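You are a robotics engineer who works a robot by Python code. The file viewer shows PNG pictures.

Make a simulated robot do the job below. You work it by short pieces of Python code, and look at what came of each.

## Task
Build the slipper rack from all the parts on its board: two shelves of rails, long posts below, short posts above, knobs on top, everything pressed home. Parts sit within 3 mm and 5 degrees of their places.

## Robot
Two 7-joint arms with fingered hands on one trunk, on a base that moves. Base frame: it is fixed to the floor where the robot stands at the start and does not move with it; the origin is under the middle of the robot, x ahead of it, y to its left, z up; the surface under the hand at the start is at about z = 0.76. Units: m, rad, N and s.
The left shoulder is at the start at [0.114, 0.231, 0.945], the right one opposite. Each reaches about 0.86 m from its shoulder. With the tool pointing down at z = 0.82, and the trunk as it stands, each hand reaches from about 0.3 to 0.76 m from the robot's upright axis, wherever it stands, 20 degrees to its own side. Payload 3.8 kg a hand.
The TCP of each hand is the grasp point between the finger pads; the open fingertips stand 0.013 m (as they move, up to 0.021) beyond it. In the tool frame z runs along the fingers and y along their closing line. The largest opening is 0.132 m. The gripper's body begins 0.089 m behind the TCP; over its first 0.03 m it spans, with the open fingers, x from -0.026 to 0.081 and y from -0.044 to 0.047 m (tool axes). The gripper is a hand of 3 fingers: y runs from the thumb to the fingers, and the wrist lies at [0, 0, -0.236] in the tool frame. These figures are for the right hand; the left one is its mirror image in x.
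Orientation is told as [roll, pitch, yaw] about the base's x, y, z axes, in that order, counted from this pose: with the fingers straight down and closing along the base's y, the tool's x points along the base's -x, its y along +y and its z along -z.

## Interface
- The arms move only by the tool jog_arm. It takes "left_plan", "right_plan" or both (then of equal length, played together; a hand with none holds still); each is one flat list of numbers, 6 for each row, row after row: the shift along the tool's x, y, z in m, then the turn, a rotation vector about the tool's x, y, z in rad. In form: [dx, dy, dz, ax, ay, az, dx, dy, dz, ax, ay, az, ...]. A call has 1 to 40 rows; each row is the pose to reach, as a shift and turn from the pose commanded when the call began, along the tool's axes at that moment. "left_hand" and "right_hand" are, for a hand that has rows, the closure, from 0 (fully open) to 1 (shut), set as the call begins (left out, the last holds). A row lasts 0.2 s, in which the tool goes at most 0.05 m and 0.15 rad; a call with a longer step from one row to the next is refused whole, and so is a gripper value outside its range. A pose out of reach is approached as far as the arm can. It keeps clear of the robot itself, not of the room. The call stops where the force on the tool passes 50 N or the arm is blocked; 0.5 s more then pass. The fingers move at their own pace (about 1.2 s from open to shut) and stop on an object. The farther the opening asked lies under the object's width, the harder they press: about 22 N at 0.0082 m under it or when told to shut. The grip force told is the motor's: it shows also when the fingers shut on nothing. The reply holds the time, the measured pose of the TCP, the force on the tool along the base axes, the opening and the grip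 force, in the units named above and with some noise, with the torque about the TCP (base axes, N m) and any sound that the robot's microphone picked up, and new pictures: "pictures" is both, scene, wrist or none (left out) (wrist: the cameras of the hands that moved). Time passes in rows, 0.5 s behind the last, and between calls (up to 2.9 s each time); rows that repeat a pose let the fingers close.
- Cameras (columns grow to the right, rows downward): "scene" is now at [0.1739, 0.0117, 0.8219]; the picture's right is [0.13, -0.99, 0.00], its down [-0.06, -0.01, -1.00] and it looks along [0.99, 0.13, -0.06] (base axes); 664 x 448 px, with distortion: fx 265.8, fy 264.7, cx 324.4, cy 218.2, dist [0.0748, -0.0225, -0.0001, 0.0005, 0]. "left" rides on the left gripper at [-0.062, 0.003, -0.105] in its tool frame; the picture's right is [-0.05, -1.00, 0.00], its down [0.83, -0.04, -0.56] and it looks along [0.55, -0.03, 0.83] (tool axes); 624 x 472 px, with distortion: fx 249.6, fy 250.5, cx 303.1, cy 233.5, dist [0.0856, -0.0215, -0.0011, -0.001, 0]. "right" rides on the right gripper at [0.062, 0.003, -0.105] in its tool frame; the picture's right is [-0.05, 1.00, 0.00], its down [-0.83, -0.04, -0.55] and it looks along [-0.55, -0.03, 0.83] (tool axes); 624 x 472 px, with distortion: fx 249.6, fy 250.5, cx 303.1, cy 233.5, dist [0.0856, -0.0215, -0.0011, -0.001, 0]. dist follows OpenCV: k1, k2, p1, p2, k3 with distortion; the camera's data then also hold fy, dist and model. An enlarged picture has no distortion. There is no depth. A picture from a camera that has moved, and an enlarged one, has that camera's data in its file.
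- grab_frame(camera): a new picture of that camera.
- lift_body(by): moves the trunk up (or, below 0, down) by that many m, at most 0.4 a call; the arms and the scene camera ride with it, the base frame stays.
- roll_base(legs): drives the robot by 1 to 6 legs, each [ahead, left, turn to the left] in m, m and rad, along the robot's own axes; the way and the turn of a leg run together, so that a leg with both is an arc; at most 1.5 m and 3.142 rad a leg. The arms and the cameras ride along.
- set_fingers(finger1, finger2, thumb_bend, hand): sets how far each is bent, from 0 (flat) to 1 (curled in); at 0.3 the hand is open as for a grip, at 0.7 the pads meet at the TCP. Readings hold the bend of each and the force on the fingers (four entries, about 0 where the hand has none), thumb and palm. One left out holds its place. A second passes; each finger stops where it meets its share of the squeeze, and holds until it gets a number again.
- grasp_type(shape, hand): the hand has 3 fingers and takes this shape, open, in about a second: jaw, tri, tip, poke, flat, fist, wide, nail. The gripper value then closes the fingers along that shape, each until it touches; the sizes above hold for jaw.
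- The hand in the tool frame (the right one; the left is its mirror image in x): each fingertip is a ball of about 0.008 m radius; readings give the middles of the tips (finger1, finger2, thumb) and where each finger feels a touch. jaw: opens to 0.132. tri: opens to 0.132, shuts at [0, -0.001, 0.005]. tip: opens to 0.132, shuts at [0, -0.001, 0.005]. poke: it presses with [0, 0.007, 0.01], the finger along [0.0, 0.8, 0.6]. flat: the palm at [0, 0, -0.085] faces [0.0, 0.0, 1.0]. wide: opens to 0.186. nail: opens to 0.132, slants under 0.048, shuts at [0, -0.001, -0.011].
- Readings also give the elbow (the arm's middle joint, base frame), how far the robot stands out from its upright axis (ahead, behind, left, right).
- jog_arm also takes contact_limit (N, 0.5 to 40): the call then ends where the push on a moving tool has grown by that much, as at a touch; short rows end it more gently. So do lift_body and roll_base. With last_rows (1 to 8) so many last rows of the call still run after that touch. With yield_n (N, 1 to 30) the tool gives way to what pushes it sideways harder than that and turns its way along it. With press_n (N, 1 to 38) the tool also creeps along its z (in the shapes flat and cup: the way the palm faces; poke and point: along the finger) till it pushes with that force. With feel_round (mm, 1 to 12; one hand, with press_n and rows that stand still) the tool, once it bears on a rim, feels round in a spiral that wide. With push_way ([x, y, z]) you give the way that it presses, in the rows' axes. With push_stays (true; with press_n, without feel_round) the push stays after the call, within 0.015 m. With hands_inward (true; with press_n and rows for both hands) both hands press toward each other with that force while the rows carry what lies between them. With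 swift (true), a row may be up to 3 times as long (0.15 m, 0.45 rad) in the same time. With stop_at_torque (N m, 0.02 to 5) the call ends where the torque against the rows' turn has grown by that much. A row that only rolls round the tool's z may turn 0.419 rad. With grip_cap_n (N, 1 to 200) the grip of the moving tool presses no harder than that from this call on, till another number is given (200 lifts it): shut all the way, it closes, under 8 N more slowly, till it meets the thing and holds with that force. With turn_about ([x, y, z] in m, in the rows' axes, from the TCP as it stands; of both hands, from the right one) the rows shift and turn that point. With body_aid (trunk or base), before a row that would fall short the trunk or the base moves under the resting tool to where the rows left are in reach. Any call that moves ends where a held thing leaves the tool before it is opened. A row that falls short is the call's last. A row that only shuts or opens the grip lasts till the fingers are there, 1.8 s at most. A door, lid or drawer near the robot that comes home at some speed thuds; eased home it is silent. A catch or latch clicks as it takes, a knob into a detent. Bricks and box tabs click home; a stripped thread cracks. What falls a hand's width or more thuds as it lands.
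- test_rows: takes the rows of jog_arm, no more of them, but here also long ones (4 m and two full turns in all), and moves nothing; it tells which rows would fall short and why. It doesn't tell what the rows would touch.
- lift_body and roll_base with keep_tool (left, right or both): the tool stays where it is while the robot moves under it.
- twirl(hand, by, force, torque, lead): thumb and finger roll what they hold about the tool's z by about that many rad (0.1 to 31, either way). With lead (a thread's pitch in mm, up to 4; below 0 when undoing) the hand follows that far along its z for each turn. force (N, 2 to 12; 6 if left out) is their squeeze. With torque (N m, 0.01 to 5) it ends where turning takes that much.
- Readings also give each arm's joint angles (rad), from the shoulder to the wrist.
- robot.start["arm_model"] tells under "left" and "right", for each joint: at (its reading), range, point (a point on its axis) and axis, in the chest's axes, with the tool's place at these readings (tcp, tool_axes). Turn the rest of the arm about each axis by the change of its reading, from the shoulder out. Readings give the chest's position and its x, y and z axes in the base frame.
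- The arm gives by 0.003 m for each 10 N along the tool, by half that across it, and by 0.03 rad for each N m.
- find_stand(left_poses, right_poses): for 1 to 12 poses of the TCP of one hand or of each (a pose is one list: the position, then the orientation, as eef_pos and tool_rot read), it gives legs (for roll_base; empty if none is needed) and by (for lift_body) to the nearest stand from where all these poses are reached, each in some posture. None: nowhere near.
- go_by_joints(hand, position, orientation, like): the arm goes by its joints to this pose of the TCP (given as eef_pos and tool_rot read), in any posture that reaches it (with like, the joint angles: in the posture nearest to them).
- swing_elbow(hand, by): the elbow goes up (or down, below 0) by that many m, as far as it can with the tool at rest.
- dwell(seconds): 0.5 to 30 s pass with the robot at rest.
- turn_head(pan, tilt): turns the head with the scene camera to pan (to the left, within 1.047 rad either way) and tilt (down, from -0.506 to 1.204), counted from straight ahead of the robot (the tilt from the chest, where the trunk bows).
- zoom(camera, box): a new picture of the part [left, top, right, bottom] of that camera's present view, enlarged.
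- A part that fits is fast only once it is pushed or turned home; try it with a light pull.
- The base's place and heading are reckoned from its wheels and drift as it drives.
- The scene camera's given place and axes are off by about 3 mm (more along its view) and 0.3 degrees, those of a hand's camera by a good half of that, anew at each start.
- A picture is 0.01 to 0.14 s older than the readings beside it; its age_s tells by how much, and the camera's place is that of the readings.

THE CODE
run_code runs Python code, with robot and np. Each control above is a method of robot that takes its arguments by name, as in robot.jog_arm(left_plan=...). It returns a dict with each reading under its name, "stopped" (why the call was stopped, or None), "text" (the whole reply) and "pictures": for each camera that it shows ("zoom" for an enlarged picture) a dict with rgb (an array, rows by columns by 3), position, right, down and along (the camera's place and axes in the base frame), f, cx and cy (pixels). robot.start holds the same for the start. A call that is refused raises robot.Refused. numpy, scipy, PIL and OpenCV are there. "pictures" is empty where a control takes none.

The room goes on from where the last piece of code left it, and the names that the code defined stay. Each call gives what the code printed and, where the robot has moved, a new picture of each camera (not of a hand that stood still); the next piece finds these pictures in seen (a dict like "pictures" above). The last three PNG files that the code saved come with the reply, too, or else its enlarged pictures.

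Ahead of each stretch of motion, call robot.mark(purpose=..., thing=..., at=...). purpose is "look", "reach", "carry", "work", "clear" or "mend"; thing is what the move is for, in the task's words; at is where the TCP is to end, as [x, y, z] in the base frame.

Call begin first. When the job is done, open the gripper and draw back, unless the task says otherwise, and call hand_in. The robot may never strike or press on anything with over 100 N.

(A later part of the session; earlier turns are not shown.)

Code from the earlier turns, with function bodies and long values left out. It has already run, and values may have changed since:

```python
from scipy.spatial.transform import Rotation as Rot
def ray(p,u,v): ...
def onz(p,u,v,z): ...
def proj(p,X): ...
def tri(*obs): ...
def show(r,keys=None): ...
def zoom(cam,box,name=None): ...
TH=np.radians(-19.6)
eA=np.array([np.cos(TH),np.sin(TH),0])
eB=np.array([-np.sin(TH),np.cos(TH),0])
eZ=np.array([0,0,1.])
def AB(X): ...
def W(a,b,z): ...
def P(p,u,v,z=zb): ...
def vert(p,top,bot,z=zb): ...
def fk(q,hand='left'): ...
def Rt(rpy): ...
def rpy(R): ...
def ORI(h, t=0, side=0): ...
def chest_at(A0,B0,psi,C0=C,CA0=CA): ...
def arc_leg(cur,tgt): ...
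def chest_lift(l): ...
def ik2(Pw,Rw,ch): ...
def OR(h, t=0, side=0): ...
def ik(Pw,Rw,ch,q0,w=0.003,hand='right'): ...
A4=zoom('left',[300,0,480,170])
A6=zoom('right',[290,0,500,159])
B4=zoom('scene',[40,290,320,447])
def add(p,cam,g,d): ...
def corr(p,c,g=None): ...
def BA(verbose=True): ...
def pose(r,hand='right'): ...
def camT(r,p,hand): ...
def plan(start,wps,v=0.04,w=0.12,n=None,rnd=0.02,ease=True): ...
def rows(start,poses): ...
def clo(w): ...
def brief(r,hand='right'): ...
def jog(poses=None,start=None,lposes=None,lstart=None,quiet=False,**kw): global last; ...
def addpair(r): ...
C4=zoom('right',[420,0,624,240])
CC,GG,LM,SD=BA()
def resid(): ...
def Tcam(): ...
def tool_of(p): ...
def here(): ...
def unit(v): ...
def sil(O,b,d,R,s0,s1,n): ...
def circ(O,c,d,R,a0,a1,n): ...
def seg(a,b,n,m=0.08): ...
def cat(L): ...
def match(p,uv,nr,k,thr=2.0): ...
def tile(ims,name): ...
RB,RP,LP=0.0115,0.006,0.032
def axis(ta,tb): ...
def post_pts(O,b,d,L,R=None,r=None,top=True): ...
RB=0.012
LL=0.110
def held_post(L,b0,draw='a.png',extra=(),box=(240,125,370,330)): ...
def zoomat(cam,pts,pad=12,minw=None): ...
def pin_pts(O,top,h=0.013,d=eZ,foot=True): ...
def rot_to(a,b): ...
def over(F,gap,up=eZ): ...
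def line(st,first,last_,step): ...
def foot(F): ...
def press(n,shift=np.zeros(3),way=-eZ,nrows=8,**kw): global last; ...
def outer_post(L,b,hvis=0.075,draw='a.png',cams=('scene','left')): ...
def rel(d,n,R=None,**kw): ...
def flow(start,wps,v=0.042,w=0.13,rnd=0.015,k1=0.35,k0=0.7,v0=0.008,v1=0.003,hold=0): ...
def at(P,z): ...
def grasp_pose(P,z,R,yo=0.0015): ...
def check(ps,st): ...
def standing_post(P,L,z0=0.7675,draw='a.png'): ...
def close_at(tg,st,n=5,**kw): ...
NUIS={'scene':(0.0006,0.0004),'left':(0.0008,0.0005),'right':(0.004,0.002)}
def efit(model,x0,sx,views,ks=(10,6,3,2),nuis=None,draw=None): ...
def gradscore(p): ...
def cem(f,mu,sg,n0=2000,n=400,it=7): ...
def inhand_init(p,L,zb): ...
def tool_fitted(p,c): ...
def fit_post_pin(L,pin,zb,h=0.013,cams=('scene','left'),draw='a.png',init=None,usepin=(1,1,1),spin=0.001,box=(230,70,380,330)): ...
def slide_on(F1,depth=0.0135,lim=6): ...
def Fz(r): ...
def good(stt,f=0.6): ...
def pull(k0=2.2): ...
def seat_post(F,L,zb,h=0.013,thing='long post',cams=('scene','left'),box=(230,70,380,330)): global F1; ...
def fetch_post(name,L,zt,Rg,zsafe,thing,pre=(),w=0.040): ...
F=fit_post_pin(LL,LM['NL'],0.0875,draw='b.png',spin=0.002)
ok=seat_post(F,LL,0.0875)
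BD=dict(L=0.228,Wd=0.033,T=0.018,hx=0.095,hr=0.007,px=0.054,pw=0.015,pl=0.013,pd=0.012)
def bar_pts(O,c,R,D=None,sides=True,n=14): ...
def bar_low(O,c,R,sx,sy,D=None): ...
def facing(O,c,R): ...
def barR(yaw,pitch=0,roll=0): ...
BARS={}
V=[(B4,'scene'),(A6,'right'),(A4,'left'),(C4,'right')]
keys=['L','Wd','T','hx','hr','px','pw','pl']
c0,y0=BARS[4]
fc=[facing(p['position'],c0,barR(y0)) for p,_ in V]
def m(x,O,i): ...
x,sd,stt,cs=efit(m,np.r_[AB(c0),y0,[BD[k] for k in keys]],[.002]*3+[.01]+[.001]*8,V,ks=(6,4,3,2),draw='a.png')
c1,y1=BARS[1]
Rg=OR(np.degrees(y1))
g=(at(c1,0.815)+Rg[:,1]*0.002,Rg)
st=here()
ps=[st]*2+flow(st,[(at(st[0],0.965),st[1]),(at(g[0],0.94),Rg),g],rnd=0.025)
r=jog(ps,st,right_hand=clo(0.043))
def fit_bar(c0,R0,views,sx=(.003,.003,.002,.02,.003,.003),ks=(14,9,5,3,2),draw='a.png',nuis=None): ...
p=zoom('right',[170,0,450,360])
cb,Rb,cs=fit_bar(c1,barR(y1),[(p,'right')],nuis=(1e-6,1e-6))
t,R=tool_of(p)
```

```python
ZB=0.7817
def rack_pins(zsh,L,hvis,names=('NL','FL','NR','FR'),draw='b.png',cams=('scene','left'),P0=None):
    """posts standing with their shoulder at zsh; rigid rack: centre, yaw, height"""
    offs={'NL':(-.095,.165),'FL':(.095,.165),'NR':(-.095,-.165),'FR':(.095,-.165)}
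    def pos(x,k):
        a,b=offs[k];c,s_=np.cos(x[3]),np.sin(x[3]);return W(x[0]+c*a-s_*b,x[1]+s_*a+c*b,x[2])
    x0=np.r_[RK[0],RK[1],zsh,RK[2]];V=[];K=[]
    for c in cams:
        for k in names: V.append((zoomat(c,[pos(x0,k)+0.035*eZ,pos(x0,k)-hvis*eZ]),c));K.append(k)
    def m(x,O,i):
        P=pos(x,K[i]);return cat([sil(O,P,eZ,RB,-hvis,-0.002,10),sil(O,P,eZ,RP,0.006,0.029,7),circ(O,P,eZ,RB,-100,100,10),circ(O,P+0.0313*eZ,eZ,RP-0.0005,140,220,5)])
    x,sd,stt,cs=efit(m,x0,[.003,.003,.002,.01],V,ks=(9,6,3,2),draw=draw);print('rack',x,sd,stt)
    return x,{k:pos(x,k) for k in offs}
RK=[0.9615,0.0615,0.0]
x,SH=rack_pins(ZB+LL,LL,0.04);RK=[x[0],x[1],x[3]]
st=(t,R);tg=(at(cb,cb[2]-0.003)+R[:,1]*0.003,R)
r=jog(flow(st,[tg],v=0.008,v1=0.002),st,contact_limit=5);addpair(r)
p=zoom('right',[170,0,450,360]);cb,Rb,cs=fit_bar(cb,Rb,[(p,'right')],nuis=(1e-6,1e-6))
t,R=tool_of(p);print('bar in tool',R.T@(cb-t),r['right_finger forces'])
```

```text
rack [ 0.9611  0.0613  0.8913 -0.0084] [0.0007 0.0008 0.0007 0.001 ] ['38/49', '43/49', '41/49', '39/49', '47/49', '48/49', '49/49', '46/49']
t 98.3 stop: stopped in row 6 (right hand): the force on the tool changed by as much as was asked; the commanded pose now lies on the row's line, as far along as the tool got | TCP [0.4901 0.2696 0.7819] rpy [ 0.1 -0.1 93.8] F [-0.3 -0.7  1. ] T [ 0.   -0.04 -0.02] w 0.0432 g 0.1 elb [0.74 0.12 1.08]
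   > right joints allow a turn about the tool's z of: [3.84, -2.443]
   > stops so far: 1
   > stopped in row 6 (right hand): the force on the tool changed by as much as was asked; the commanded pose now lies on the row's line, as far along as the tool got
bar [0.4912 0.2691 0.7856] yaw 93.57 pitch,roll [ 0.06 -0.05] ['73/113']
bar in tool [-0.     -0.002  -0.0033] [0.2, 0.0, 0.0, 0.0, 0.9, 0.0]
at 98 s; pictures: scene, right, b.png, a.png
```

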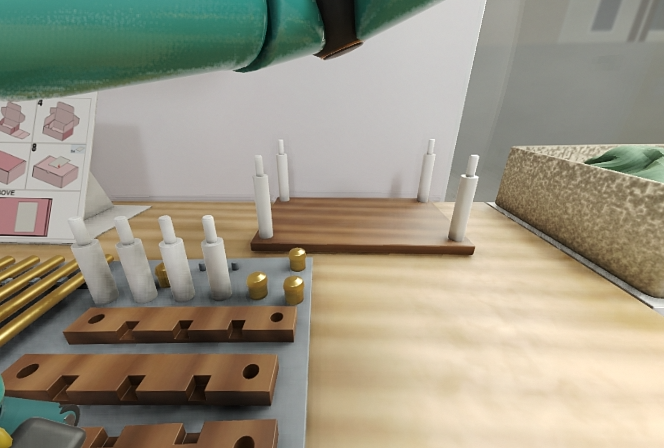

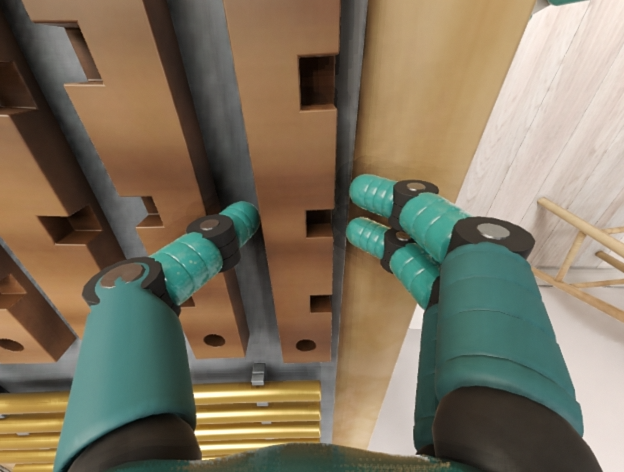

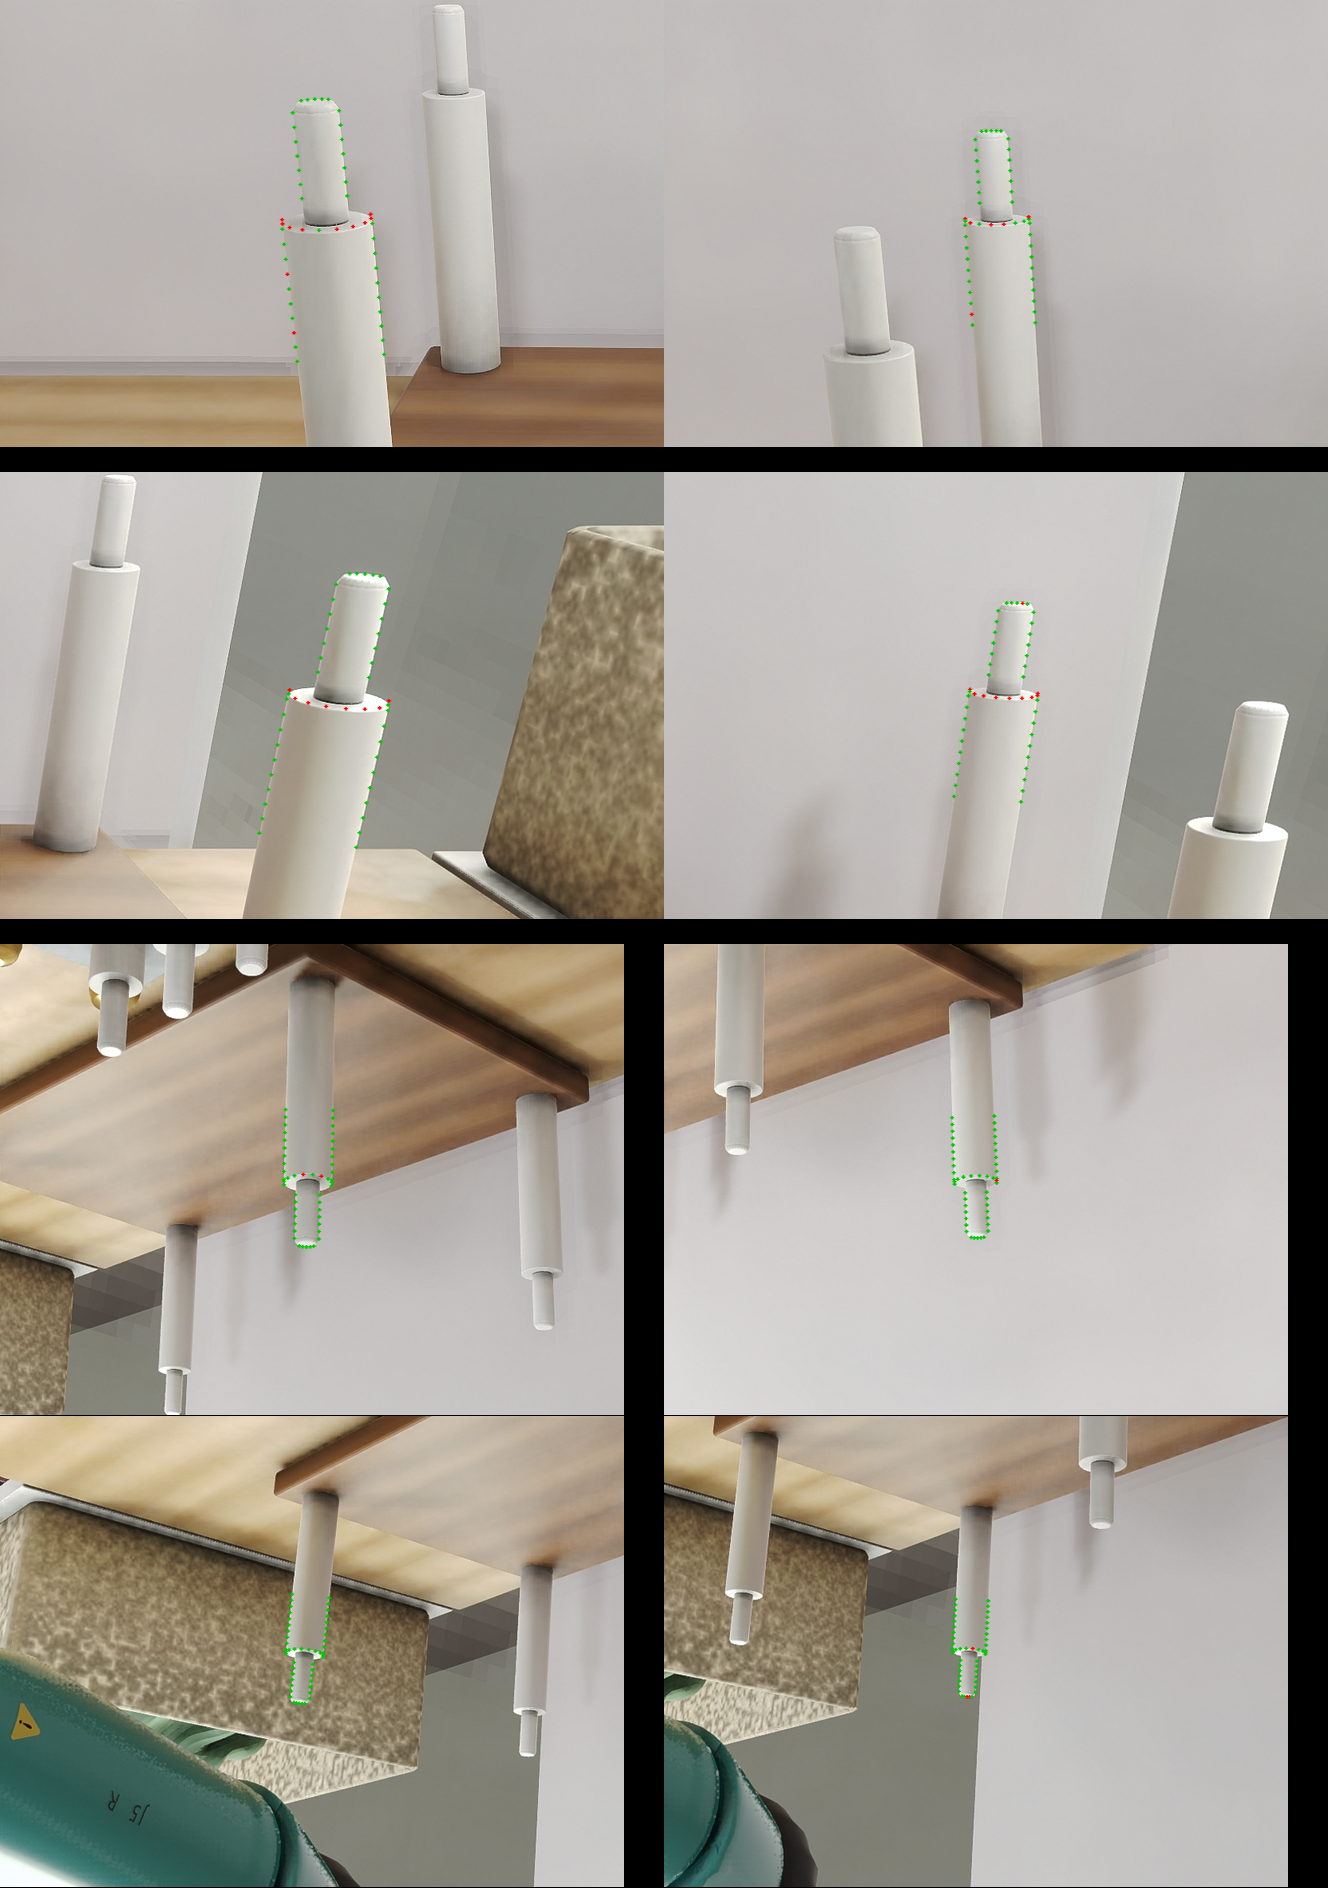

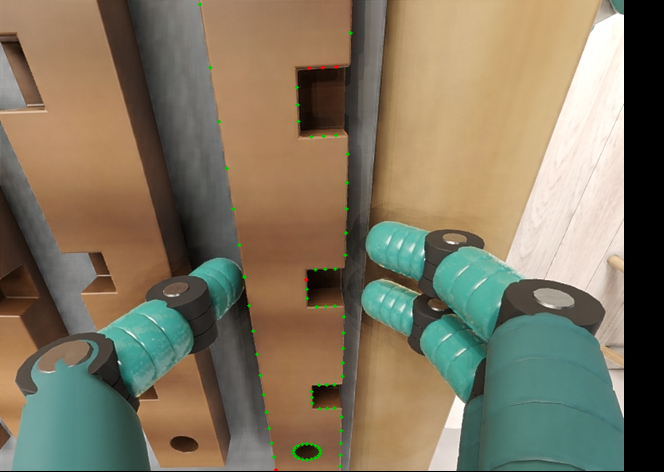

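```python
r=close_at((t+R@np.array([0,-0.0015,-0.0005]),R),(t,R),n=6);addpair(r)
st=here();cR=(SH['NR']+SH['FR'])/2;Rp=OR(np.degrees(RK[2]));tg=(at(cR,0.952),Rp)
ps=flow(st,[(at(st[0],0.83),st[1]),(W(0.62,0.235,0.965),OR(80)),(W(0.76,0.11,0.972),OR(40)),(at(cR,0.972)+W(-0.03,0.02,0),OR(3)),tg],hold=1,rnd=0.018);print(len(ps));check(ps,st)
robot.mark(purpose='carry',thing='side bar of the lower shelf',at=list(at(cR,0.906)))
r=jog(ps,st);addpair(r);print(r['right_fingertips'],r['right_finger forces'])
```

```text
t 99.6 stop: None | TCP [0.4911 0.2691 0.7825] rpy [ 0.2 -0.1 93.8] F [-0.8 -0.3 -0.5] T [-0.05  0.04  0.01] w 0.0302 g 21.8 elb [0.74 0.11 1.09]
   > right joints allow a turn about the tool's z of: [3.84, -2.443]
   > stops so far: 1
   tips [[0.0118, 0.0237, 0.005], [-0.0124, 0.0229, 0.0054], [0.0001, -0.0219, 0.004]] [10.2, 10.3, 0.0, 0.0, 19.9, 0.0]
25
t 104.7 stop: None | TCP [ 0.9597 -0.1019  0.9522] rpy [-0.1 -0.5 -0.3] F [ 0.3  0.4 -0.9] T [ 0.    0.   -0.01] w 0.03 g 21.9 elb [ 0.73 -0.29  1.23]
   > right joints allow a turn about the tool's z of: [3.665, -2.094]
   > stops so far: 1
[[0.0118, 0.0237, 0.005], [-0.0124, 0.0229, 0.0054], [0.0001, -0.0219, 0.004]] [10.1, 10.0, 0.0, 0.0, 20.1, 0.0]
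at 105 s; pictures: scene, right
```

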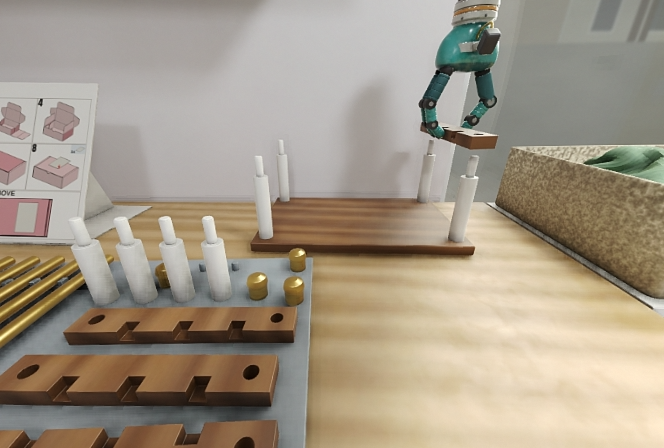

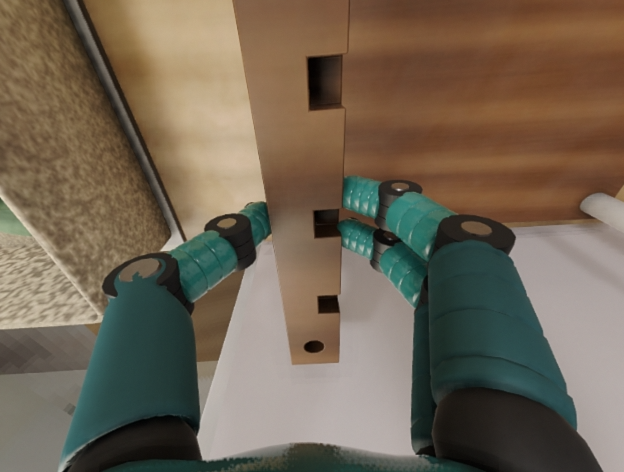

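```python
OFFS={'NL':(-.095,.165),'FL':(.095,.165),'NR':(-.095,-.165),'FR':(.095,-.165)}
def rpos(x,k):
    a,b=OFFS[k] if isinstance(k,str) else k;c,s_=np.cos(x[3]),np.sin(x[3]);return W(x[0]+c*a-s_*b,x[1]+s_*a+c*b,x[2])
def top_post(O,P,hvis,ptop=0.029):
    return [sil(O,P,eZ,RB,-hvis,-0.003,9),sil(O,P,eZ,RP,0.005,ptop,8),circ(O,P-0.0007*eZ,eZ,RB,-80,80,6)]+([circ(O,P+0.0313*eZ,eZ,RP-0.001,150,210,4)] if ptop>0.028 else [])
def fit_bar_rack(side,zsh,init,draw='a.png',hvis=0.05,srack=0.001,ks=(12,8,5,3,2),ptop=0.029):
    p=zoom('right',[170,0,450,380]);t,R=tool_of(p);c0,R0=t+R@init[0],R@init[1]
    cb,Rb,_=fit_bar(c0,R0,[(p,'right')],sx=(.003,.003,.003,.03,.04,.06),nuis=(1e-6,1e-6),draw=None,ks=(20,12,7,4,2))
    x0r=np.r_[RK[0],RK[1],zsh,RK[2]];ks_=['N'+side,'F'+side];V=[(p,'right')];K=[[]]
    for c in('scene','left'):
        pts=[cb+Rb[:,0]*0.12,cb-Rb[:,0]*0.12]+[rpos(x0r,k)-hvis*eZ for k in ks_]
        V.append((zoomat(c,pts,pad=8),c));K.append(ks_)
    fc=[facing(q['position'],cb,Rb) for q,_ in V]
    def RR(x): return Rot.from_euler('z',x[3]).as_matrix()@Rb@Rot.from_euler('yx',x[4:6]).as_matrix()
    def m(x,O,i):
        c,R=W(*x[:3]),RR(x);out=bar_low(O,c,R,*fc[i]);o=R.T@(O-c)
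        el=-(Rb.T@unit(cb-V[i][0]['position']))[2]
        if el>0.2: out.append(bar_pts(O,c,R))
        else:
            L,w=BD['L']/2,BD['Wd']/2;P=lambda a,b,z=0:c+R@np.array([a,b,z]);sx,sy=fc[i]
            out+=[seg(P(-L,sy*w),P(L,sy*w),16,.02),seg(P(sx*L,-w),P(sx*L,w),6,.12)]
        if i>0:
            L,w,T=BD['L']/2,BD['Wd']/2,BD['T'];P=lambda a,b,z=0:c+R@np.array([a,b,z]);sx,sy=fc[i]
            for a,b in((sx,sy),(sx,-sy),(-sx,sy)): out.append(seg(P(a*L,b*w),P(a*L,b*w,-T),6,.15))
        for k in K[i]: out+=top_post(O,rpos(x[6:],k),hvis,ptop)
        return cat(out)
    x,sd,stt,cs=efit(m,np.r_[AB(cb),0,0,0,x0r],[.003,.003,.003,.02,.02,.02,srack,srack,.001,.003],V,ks=ks,draw=draw)
    c,Rn=W(*x[:3]),RR(x);tf,Rf=tool_fitted(p,cs[0]);N,Fp=rpos(x[6:],ks_[0]),rpos(x[6:],ks_[1])
    sg=np.sign(Rn[:,0]@(Fp-N));hN=c-sg*Rn[:,0]*BD['hx']-Rn[:,2]*BD['T'];hF=c+sg*Rn[:,0]*BD['hx']-Rn[:,2]*BD['T']
    print('hole(bottom)-shoulder mm: near',(AB(hN-N)*1000).round(2),'far',(AB(hF-Fp)*1000).round(2),'roll',np.degrees(Rn[2,1]).round(2),stt,'hand err',(AB(t-tf)*1000).round(1));print('  rack',x[6:],'sd mm',(sd[:3]*1000).round(2))
    ex=unit(Fp-N)*sg;Rgoal=np.array([ex,np.cross(eZ,ex),eZ]).T
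    return dict(c=c,R=Rn,tool=(tf,Rf),inh=(Rf.T@(c-tf),Rf.T@Rn),goal=((N+Fp)/2+BD['T']*eZ,Rgoal),rack=x[6:],hN=AB(hN-N),hF=AB(hF-Fp))
inh=(np.array([0,0.001,-0.003]),R.T@Rb)
FB=fit_bar_rack('R',0.8913,inh);print(FB['inh'])
```

```text
bar [ 0.9603 -0.1003  0.9555] yaw 0.51 pitch,roll [ 0.99 -1.46] ['76/113']
hole(bottom)-shoulder mm: near [-0.24  2.41 45.05] far [-0.26  5.46 48.11] roll -0.95 ['77/113', '134/152', '225/243'] hand err [ 0.7 -0.6 -0.1]
  rack [ 0.9615  0.061   0.8914 -0.0084] sd mm [0.78 0.67 0.63]
(array([-0.0002,  0.0019, -0.0036]), array([[-0.9999,  0.0152,  0.0082],
       [ 0.0153,  0.9998,  0.014 ],
       [-0.008 ,  0.0141, -0.9999]]))
at 105 s; pictures: a.png
```

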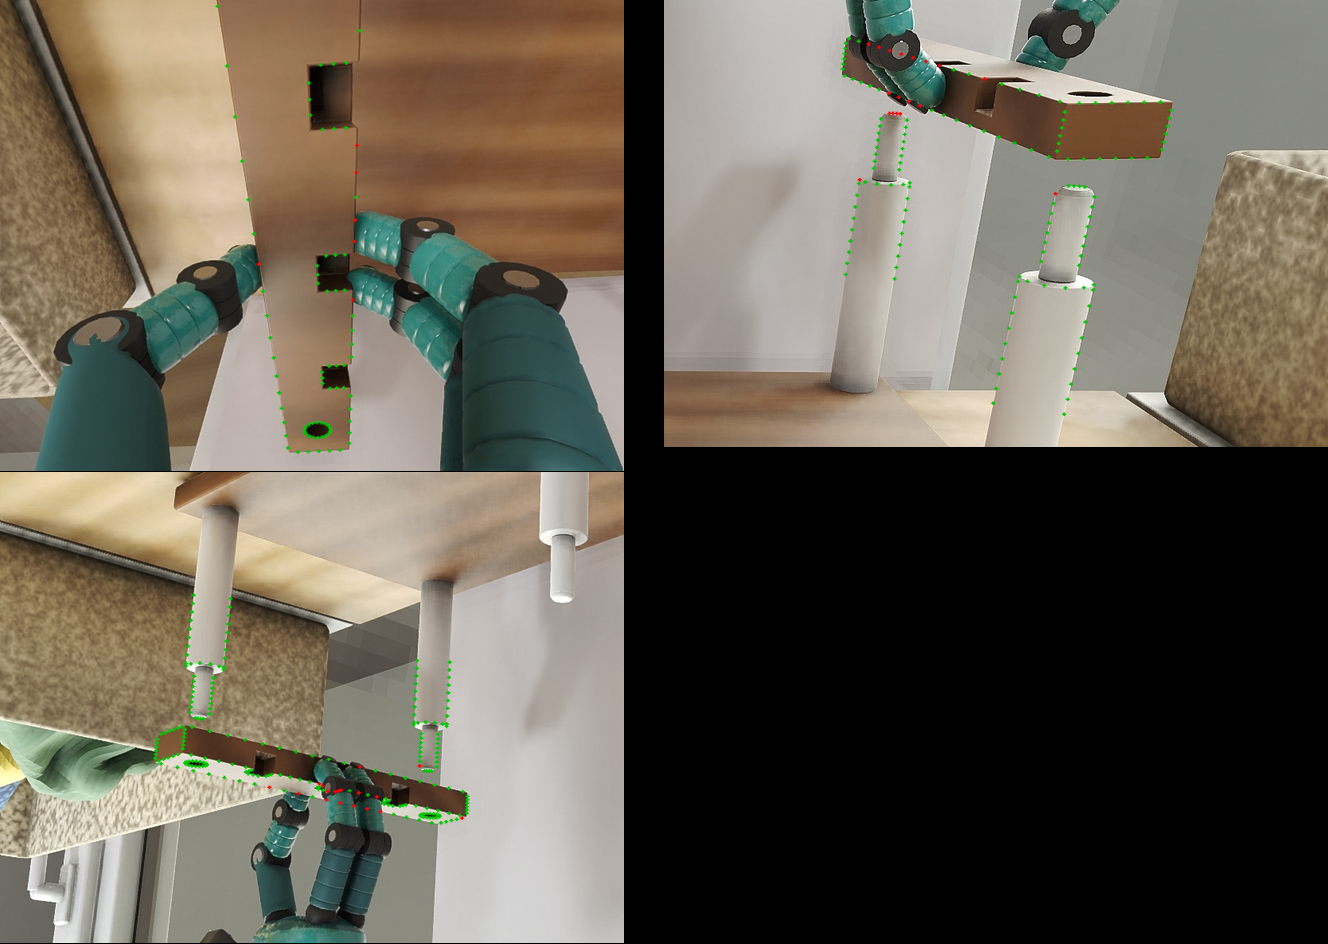

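```python
def bar_at(FB,h):
    c,Rg=FB['goal'];Rn=Rg@FB['inh'][1].T;return c+h*eZ-Rn@FB['inh'][0],Rn
r=jog(flow(FB['tool'],[bar_at(FB,0.0365)],v=0.01,v0=0.004,hold=1),FB['tool']);addpair(r)
FB1=fit_bar_rack('R',0.8913,FB['inh'])
```

```text
t 105.6 stop: None | TCP [ 0.9592 -0.106   0.9423] rpy [ 1.   0.7 -1.1] F [-0.1 -1.2 -0.5] T [ 0.03 -0.02 -0.01] w 0.03 g 21.7 elb [ 0.73 -0.29  1.23]
   > right joints allow a turn about the tool's z of: [3.665, -2.094]
   > stops so far: 1
bar [ 0.9593 -0.1034  0.9463] yaw -0.25 pitch,roll [-0.28 -0.39] ['77/113']
hole(bottom)-shoulder mm: near [-0.26  0.09 37.45] far [-0.26  0.56 36.5 ] roll 0.15 ['76/113', '132/152', '219/243'] hand err [-0.5  0.1  0.2]
  rack [ 0.9613  0.0612  0.8915 -0.0084] sd mm [0.77 0.67 0.63]
at 106 s; pictures: scene, right, a.png
```

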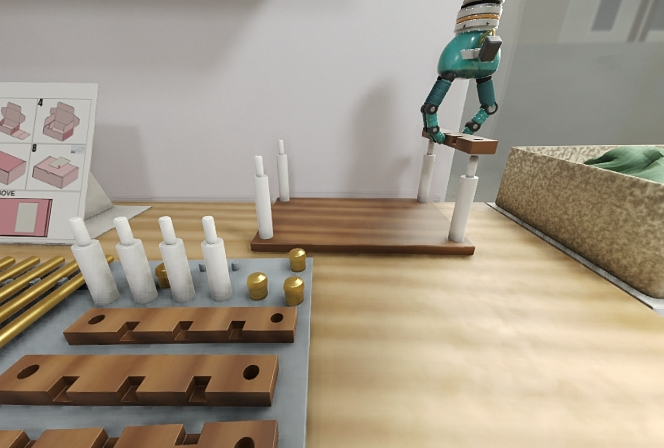

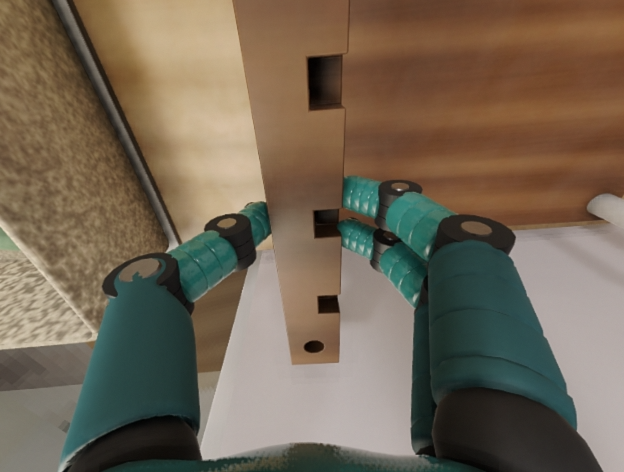

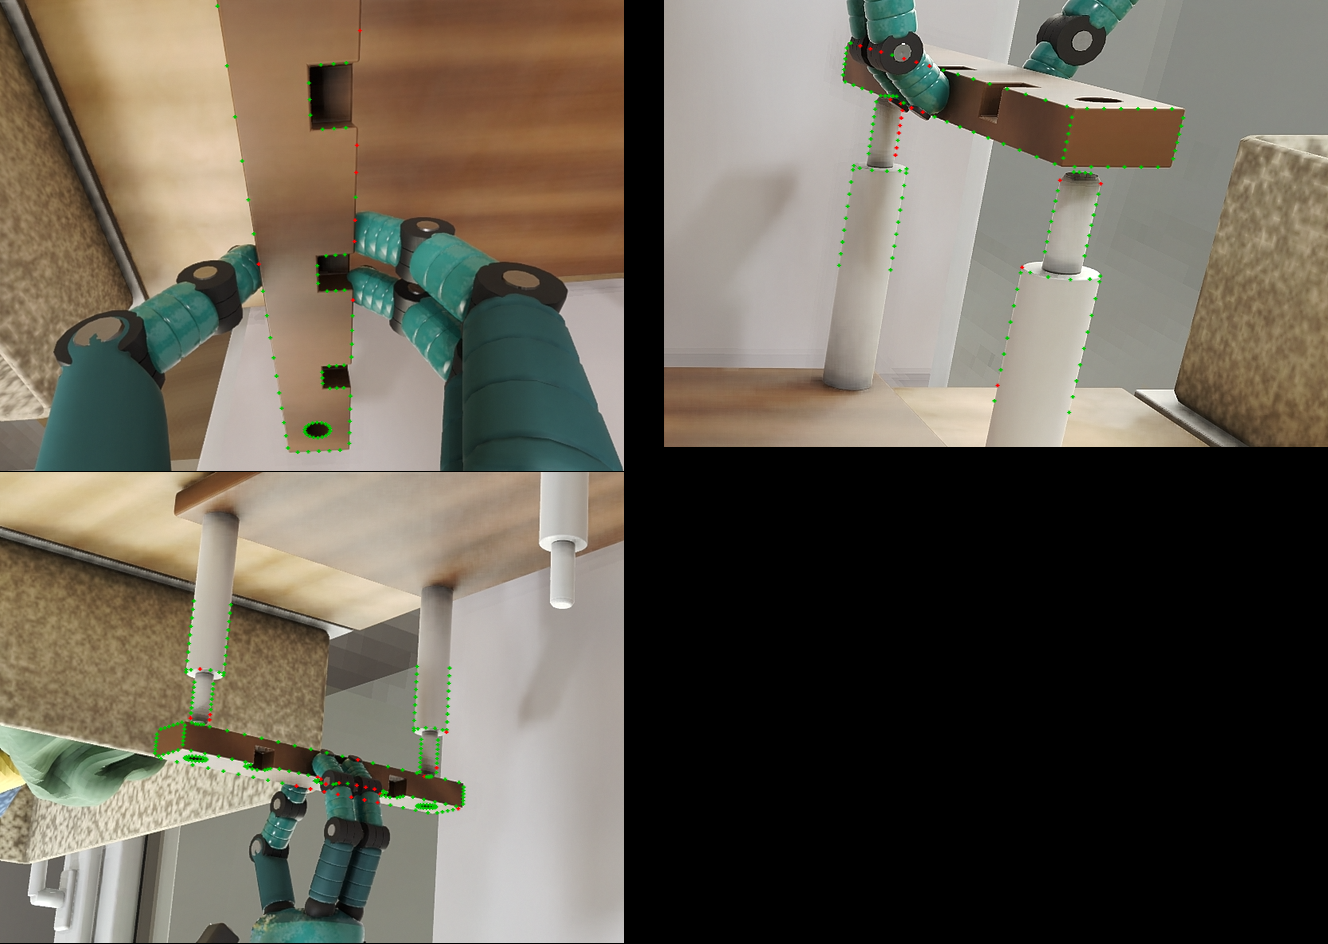

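```python
robot.mark(purpose='work',thing='side bar of the lower shelf',at=list(bar_at(FB1,0)[0]))
def bar_down(FB1,lim=6):
    hs=[0.035,0.033,0.031,0.029,0.026,0.022,0.018,0.014,0.010,0.006,0.003,0.001,-0.0005]
    return jog([bar_at(FB1,h) for h in hs],FB1['tool'],contact_limit=lim)
r=bar_down(FB1);addpair(r)
def look_joint(ks_,z,name='b.png',dz=(0.03,-0.02)):
    x0r=np.r_[RK[0],RK[1],z,RK[2]];ims=[zoomat(c,[rpos(x0r,k)+dz[0]*eZ,rpos(x0r,k)+dz[1]*eZ],pad=4)['rgb'] for c in('scene','left') for k in ks_[:2 if c=='scene' else 2]];tile(ims,name)
look_joint(['NR','FR'],0.8913)
```

```text
t 108.5 stop: None | TCP [ 0.9609 -0.1051  0.9066] rpy [ 1.   0.7 -1.1] F [-0.6 -0.6 -0.3] T [ 0.   -0.01  0.01] w 0.0294 g 22.3 elb [ 0.73 -0.29  1.22]
   > right joints allow a turn about the tool's z of: [3.665, -2.094]
   > stops so far: 1
at 109 s; pictures: scene, right, b.png
```

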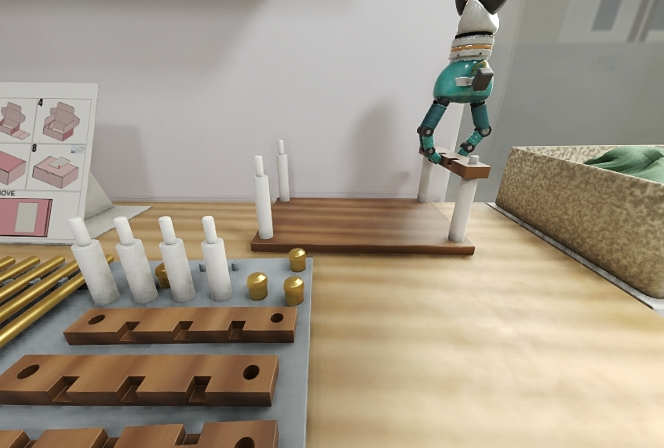

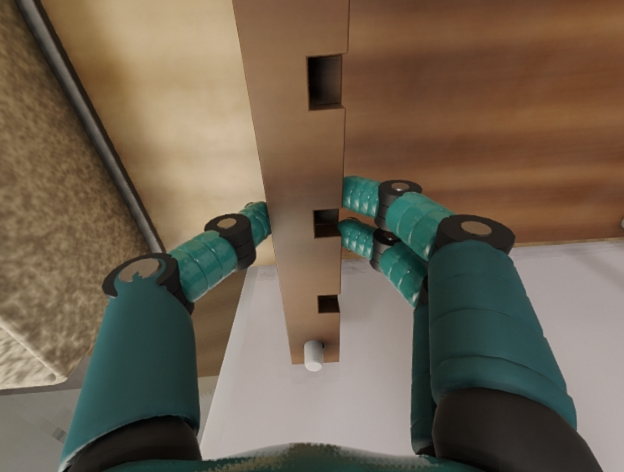

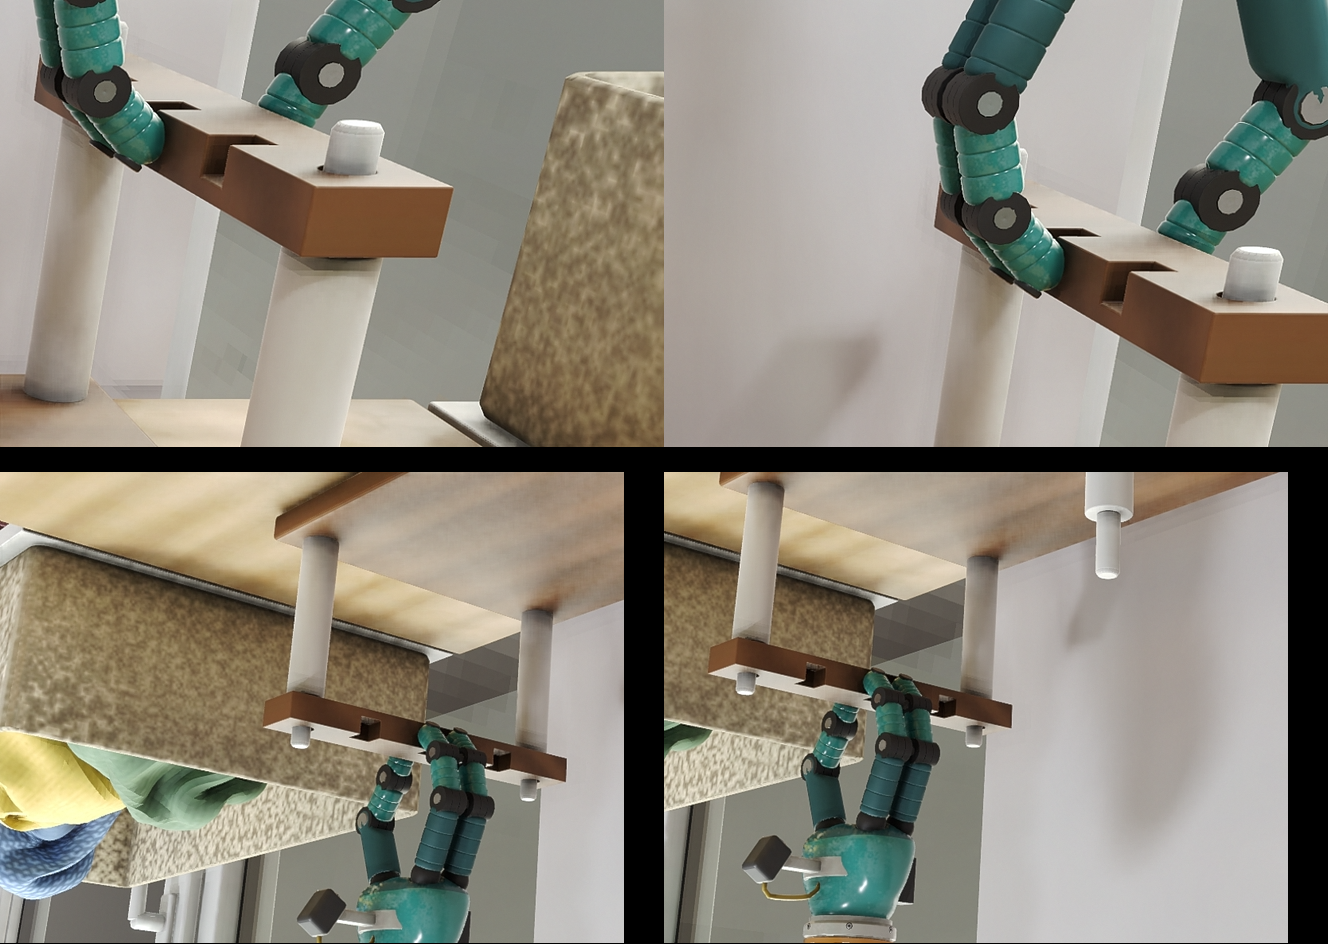

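```python
r=press(22,nrows=7);print(r['right_fingertips'])
look_joint(['NR','FR'],0.8913)
```

```text
t 110.1 stop: None | TCP [ 0.9617 -0.1065  0.9013] rpy [ 0.9 -0.2 -1.3] F [-1.5 -1.6 19. ] T [-0.    0.01  0.01] w 0.0304 g 22.3 elb [ 0.73 -0.29  1.22]
   > right joints allow a turn about the tool's z of: [3.665, -2.094]
   > stops so far: 1
   mean F [-2.28, -0.75, 15.37] moved mm [ 2.1  0.4 -4.1] fingers [12.1, 11.4, 0.0, 0.0, 25.3, 0.0]
[[0.0123, 0.0222, 0.0036], [-0.0124, 0.0229, 0.0054], [-0.0001, -0.0218, 0.0029]]
at 110 s; pictures: scene, right, b.png
```

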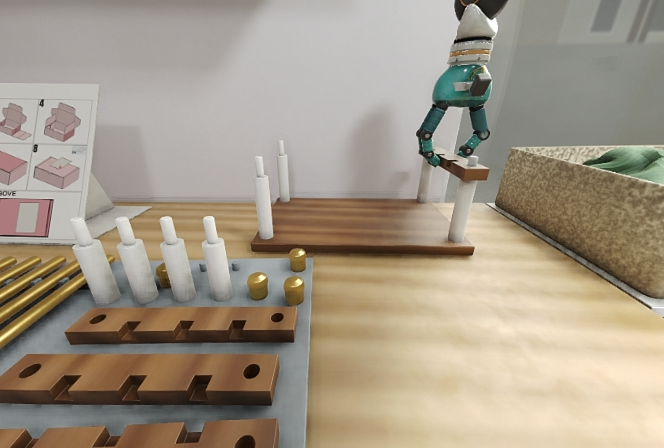

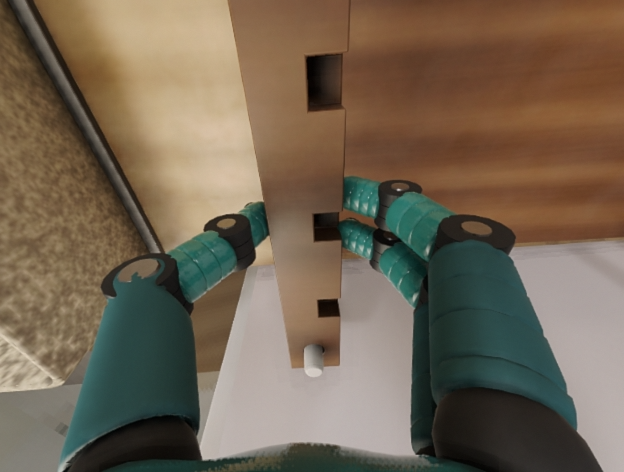

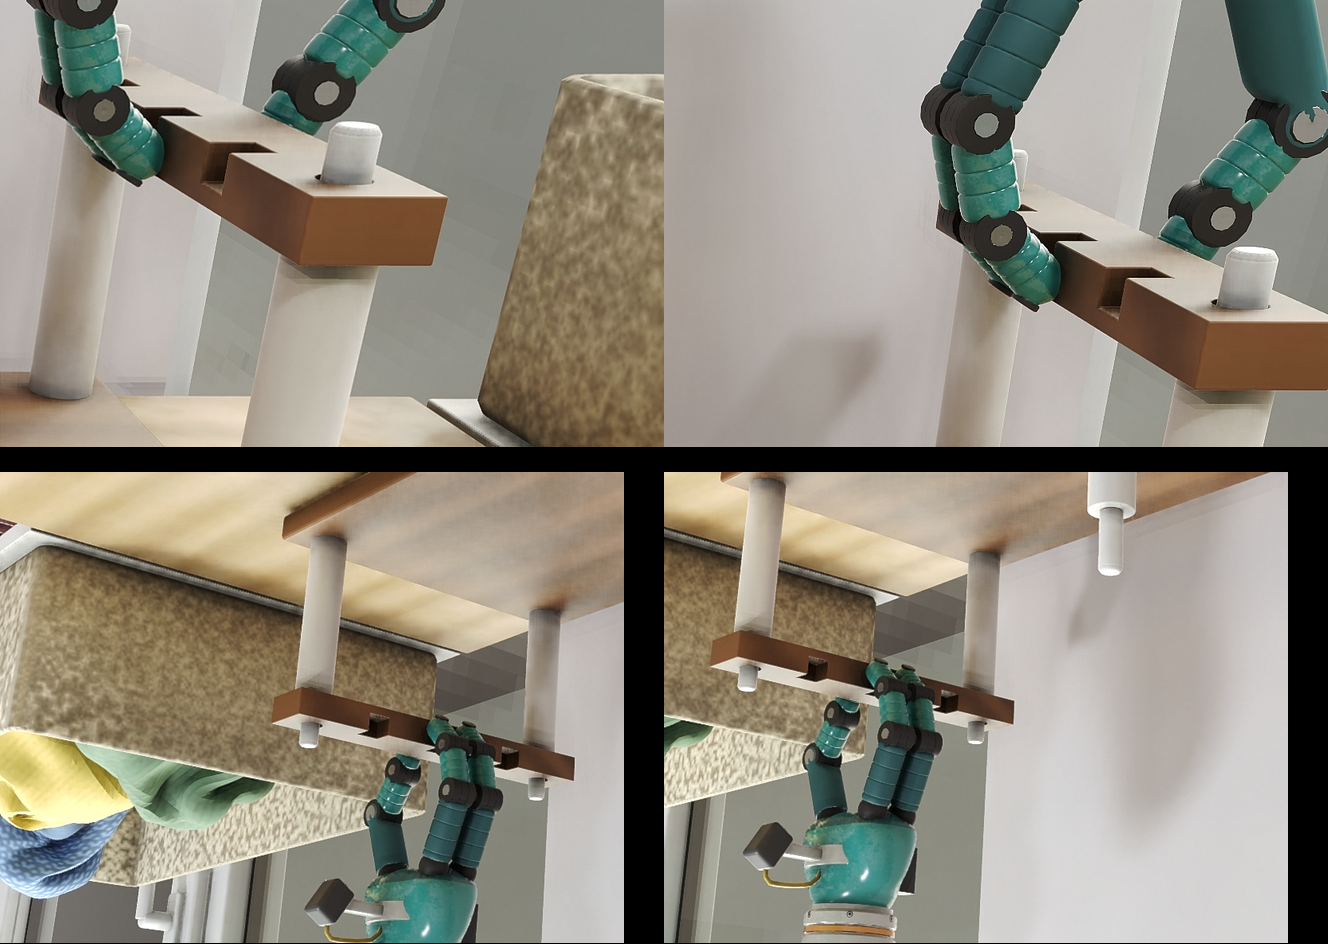

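```python
r=rel(-eZ*0.009,6);print(r['right_fingertips'],r['right_finger forces'],r.get('right_mean force'))
look_joint(['NR','FR'],0.8913)
```

```text
t 112.2 stop: stopped in row 6 (right hand): the held thing left the tool; the commanded pose is now the measured one | TCP [ 0.9593 -0.1092  0.8817] rpy [ 0.8  0.3 -1.2] F [ 0.6 -1.8 -0.9] T [ 0.08 -0.01 -0.01] w 0.0052 g 22.3 elb [ 0.74 -0.28  1.22]
   > right joints allow a turn about the tool's z of: [3.665, -2.094]
   > stops so far: 1
   > stopped in row 6 (right hand): the held thing left the tool; the commanded pose is now the measured one
[[0.0122, 0.005, 0.0018], [-0.0117, 0.0027, 0.0015], [-0.0008, -0.0018, -0.0003]] [0.7, 0.3, 0.0, 0.1, 2.9, 0.1] None
at 112 s; pictures: scene, right, b.png
```

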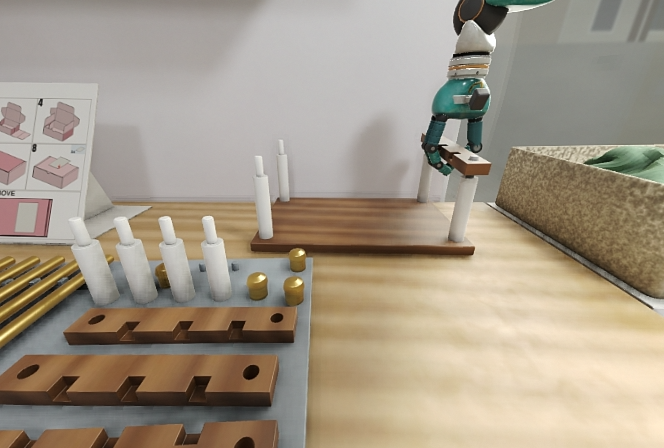

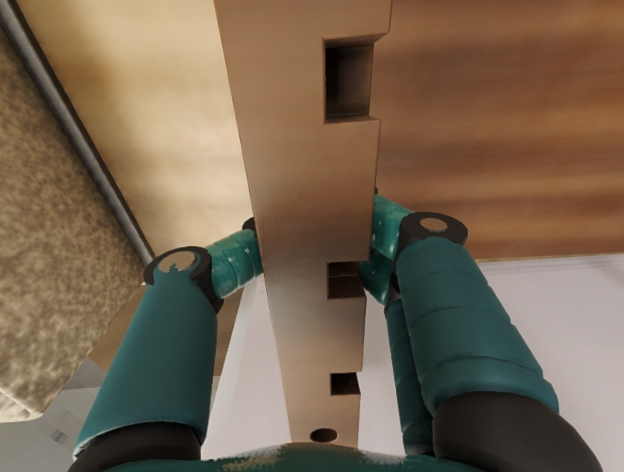

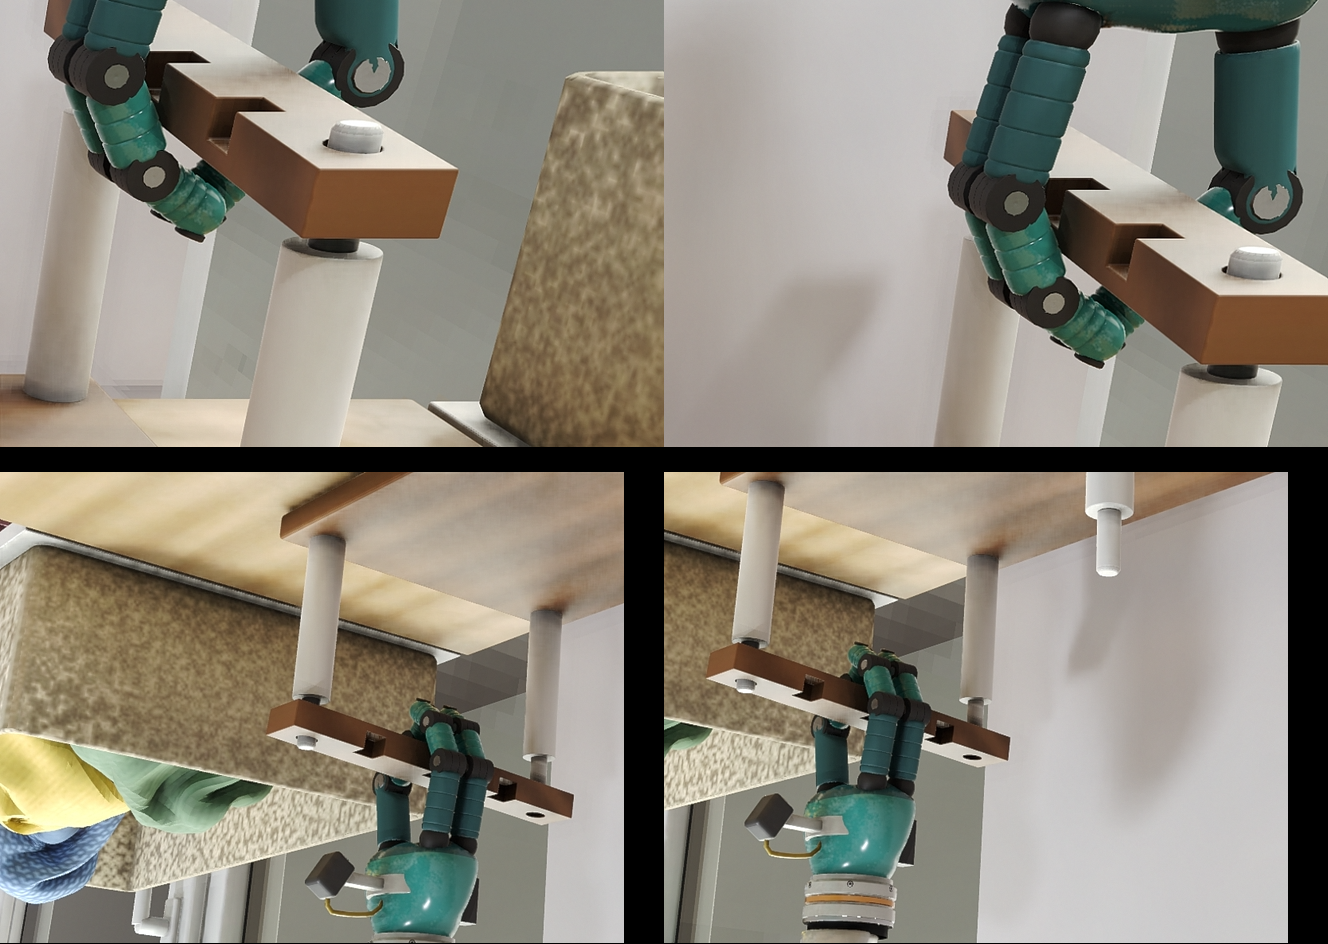

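```python
st=here();robot.mark(purpose='mend',thing='side bar of the lower shelf',at=list(st[0]))
r=jog([(st[0]+W(0,0.002,0),st[1])]*2,st,right_hand=clo(0.022))
r=jog([(st[0]+W(0,0.002,0),st[1])]*2,st,right_hand=clo(0.048));print(r['right_fingertips'],r['right_finger forces'])
look_joint(['NR','FR'],0.8913)
```

```text
t 113.1 stop: None | TCP [ 0.961  -0.1043  0.8823] rpy [ 0.8  0.3 -1.3] F [-0.  -0.5 -1.1] T [ 0.07 -0.02  0.01] w 0.0188 g 0.1 elb [ 0.74 -0.28  1.22]
   > right joints allow a turn about the tool's z of: [3.665, -2.094]
   > stops so far: 1
t 113.8 stop: None | TCP [ 0.9612 -0.1023  0.8828] rpy [ 0.6  0.3 -1.3] F [ 0.8  0.3 -0.3] T [ 0.   -0.04  0.03] w 0.047 g 0.0 elb [ 0.74 -0.28  1.21]
   > right joints allow a turn about the tool's z of: [3.665, -2.094]
   > stops so far: 1
[[0.0115, 0.0305, 0.0051], [-0.0115, 0.0311, 0.0049], [-0.0006, -0.0322, 0.0044]] [0.1, 0.0, 0.1, 0.0, 0.1, 0.0]
at 114 s; pictures: scene, right, b.png
```

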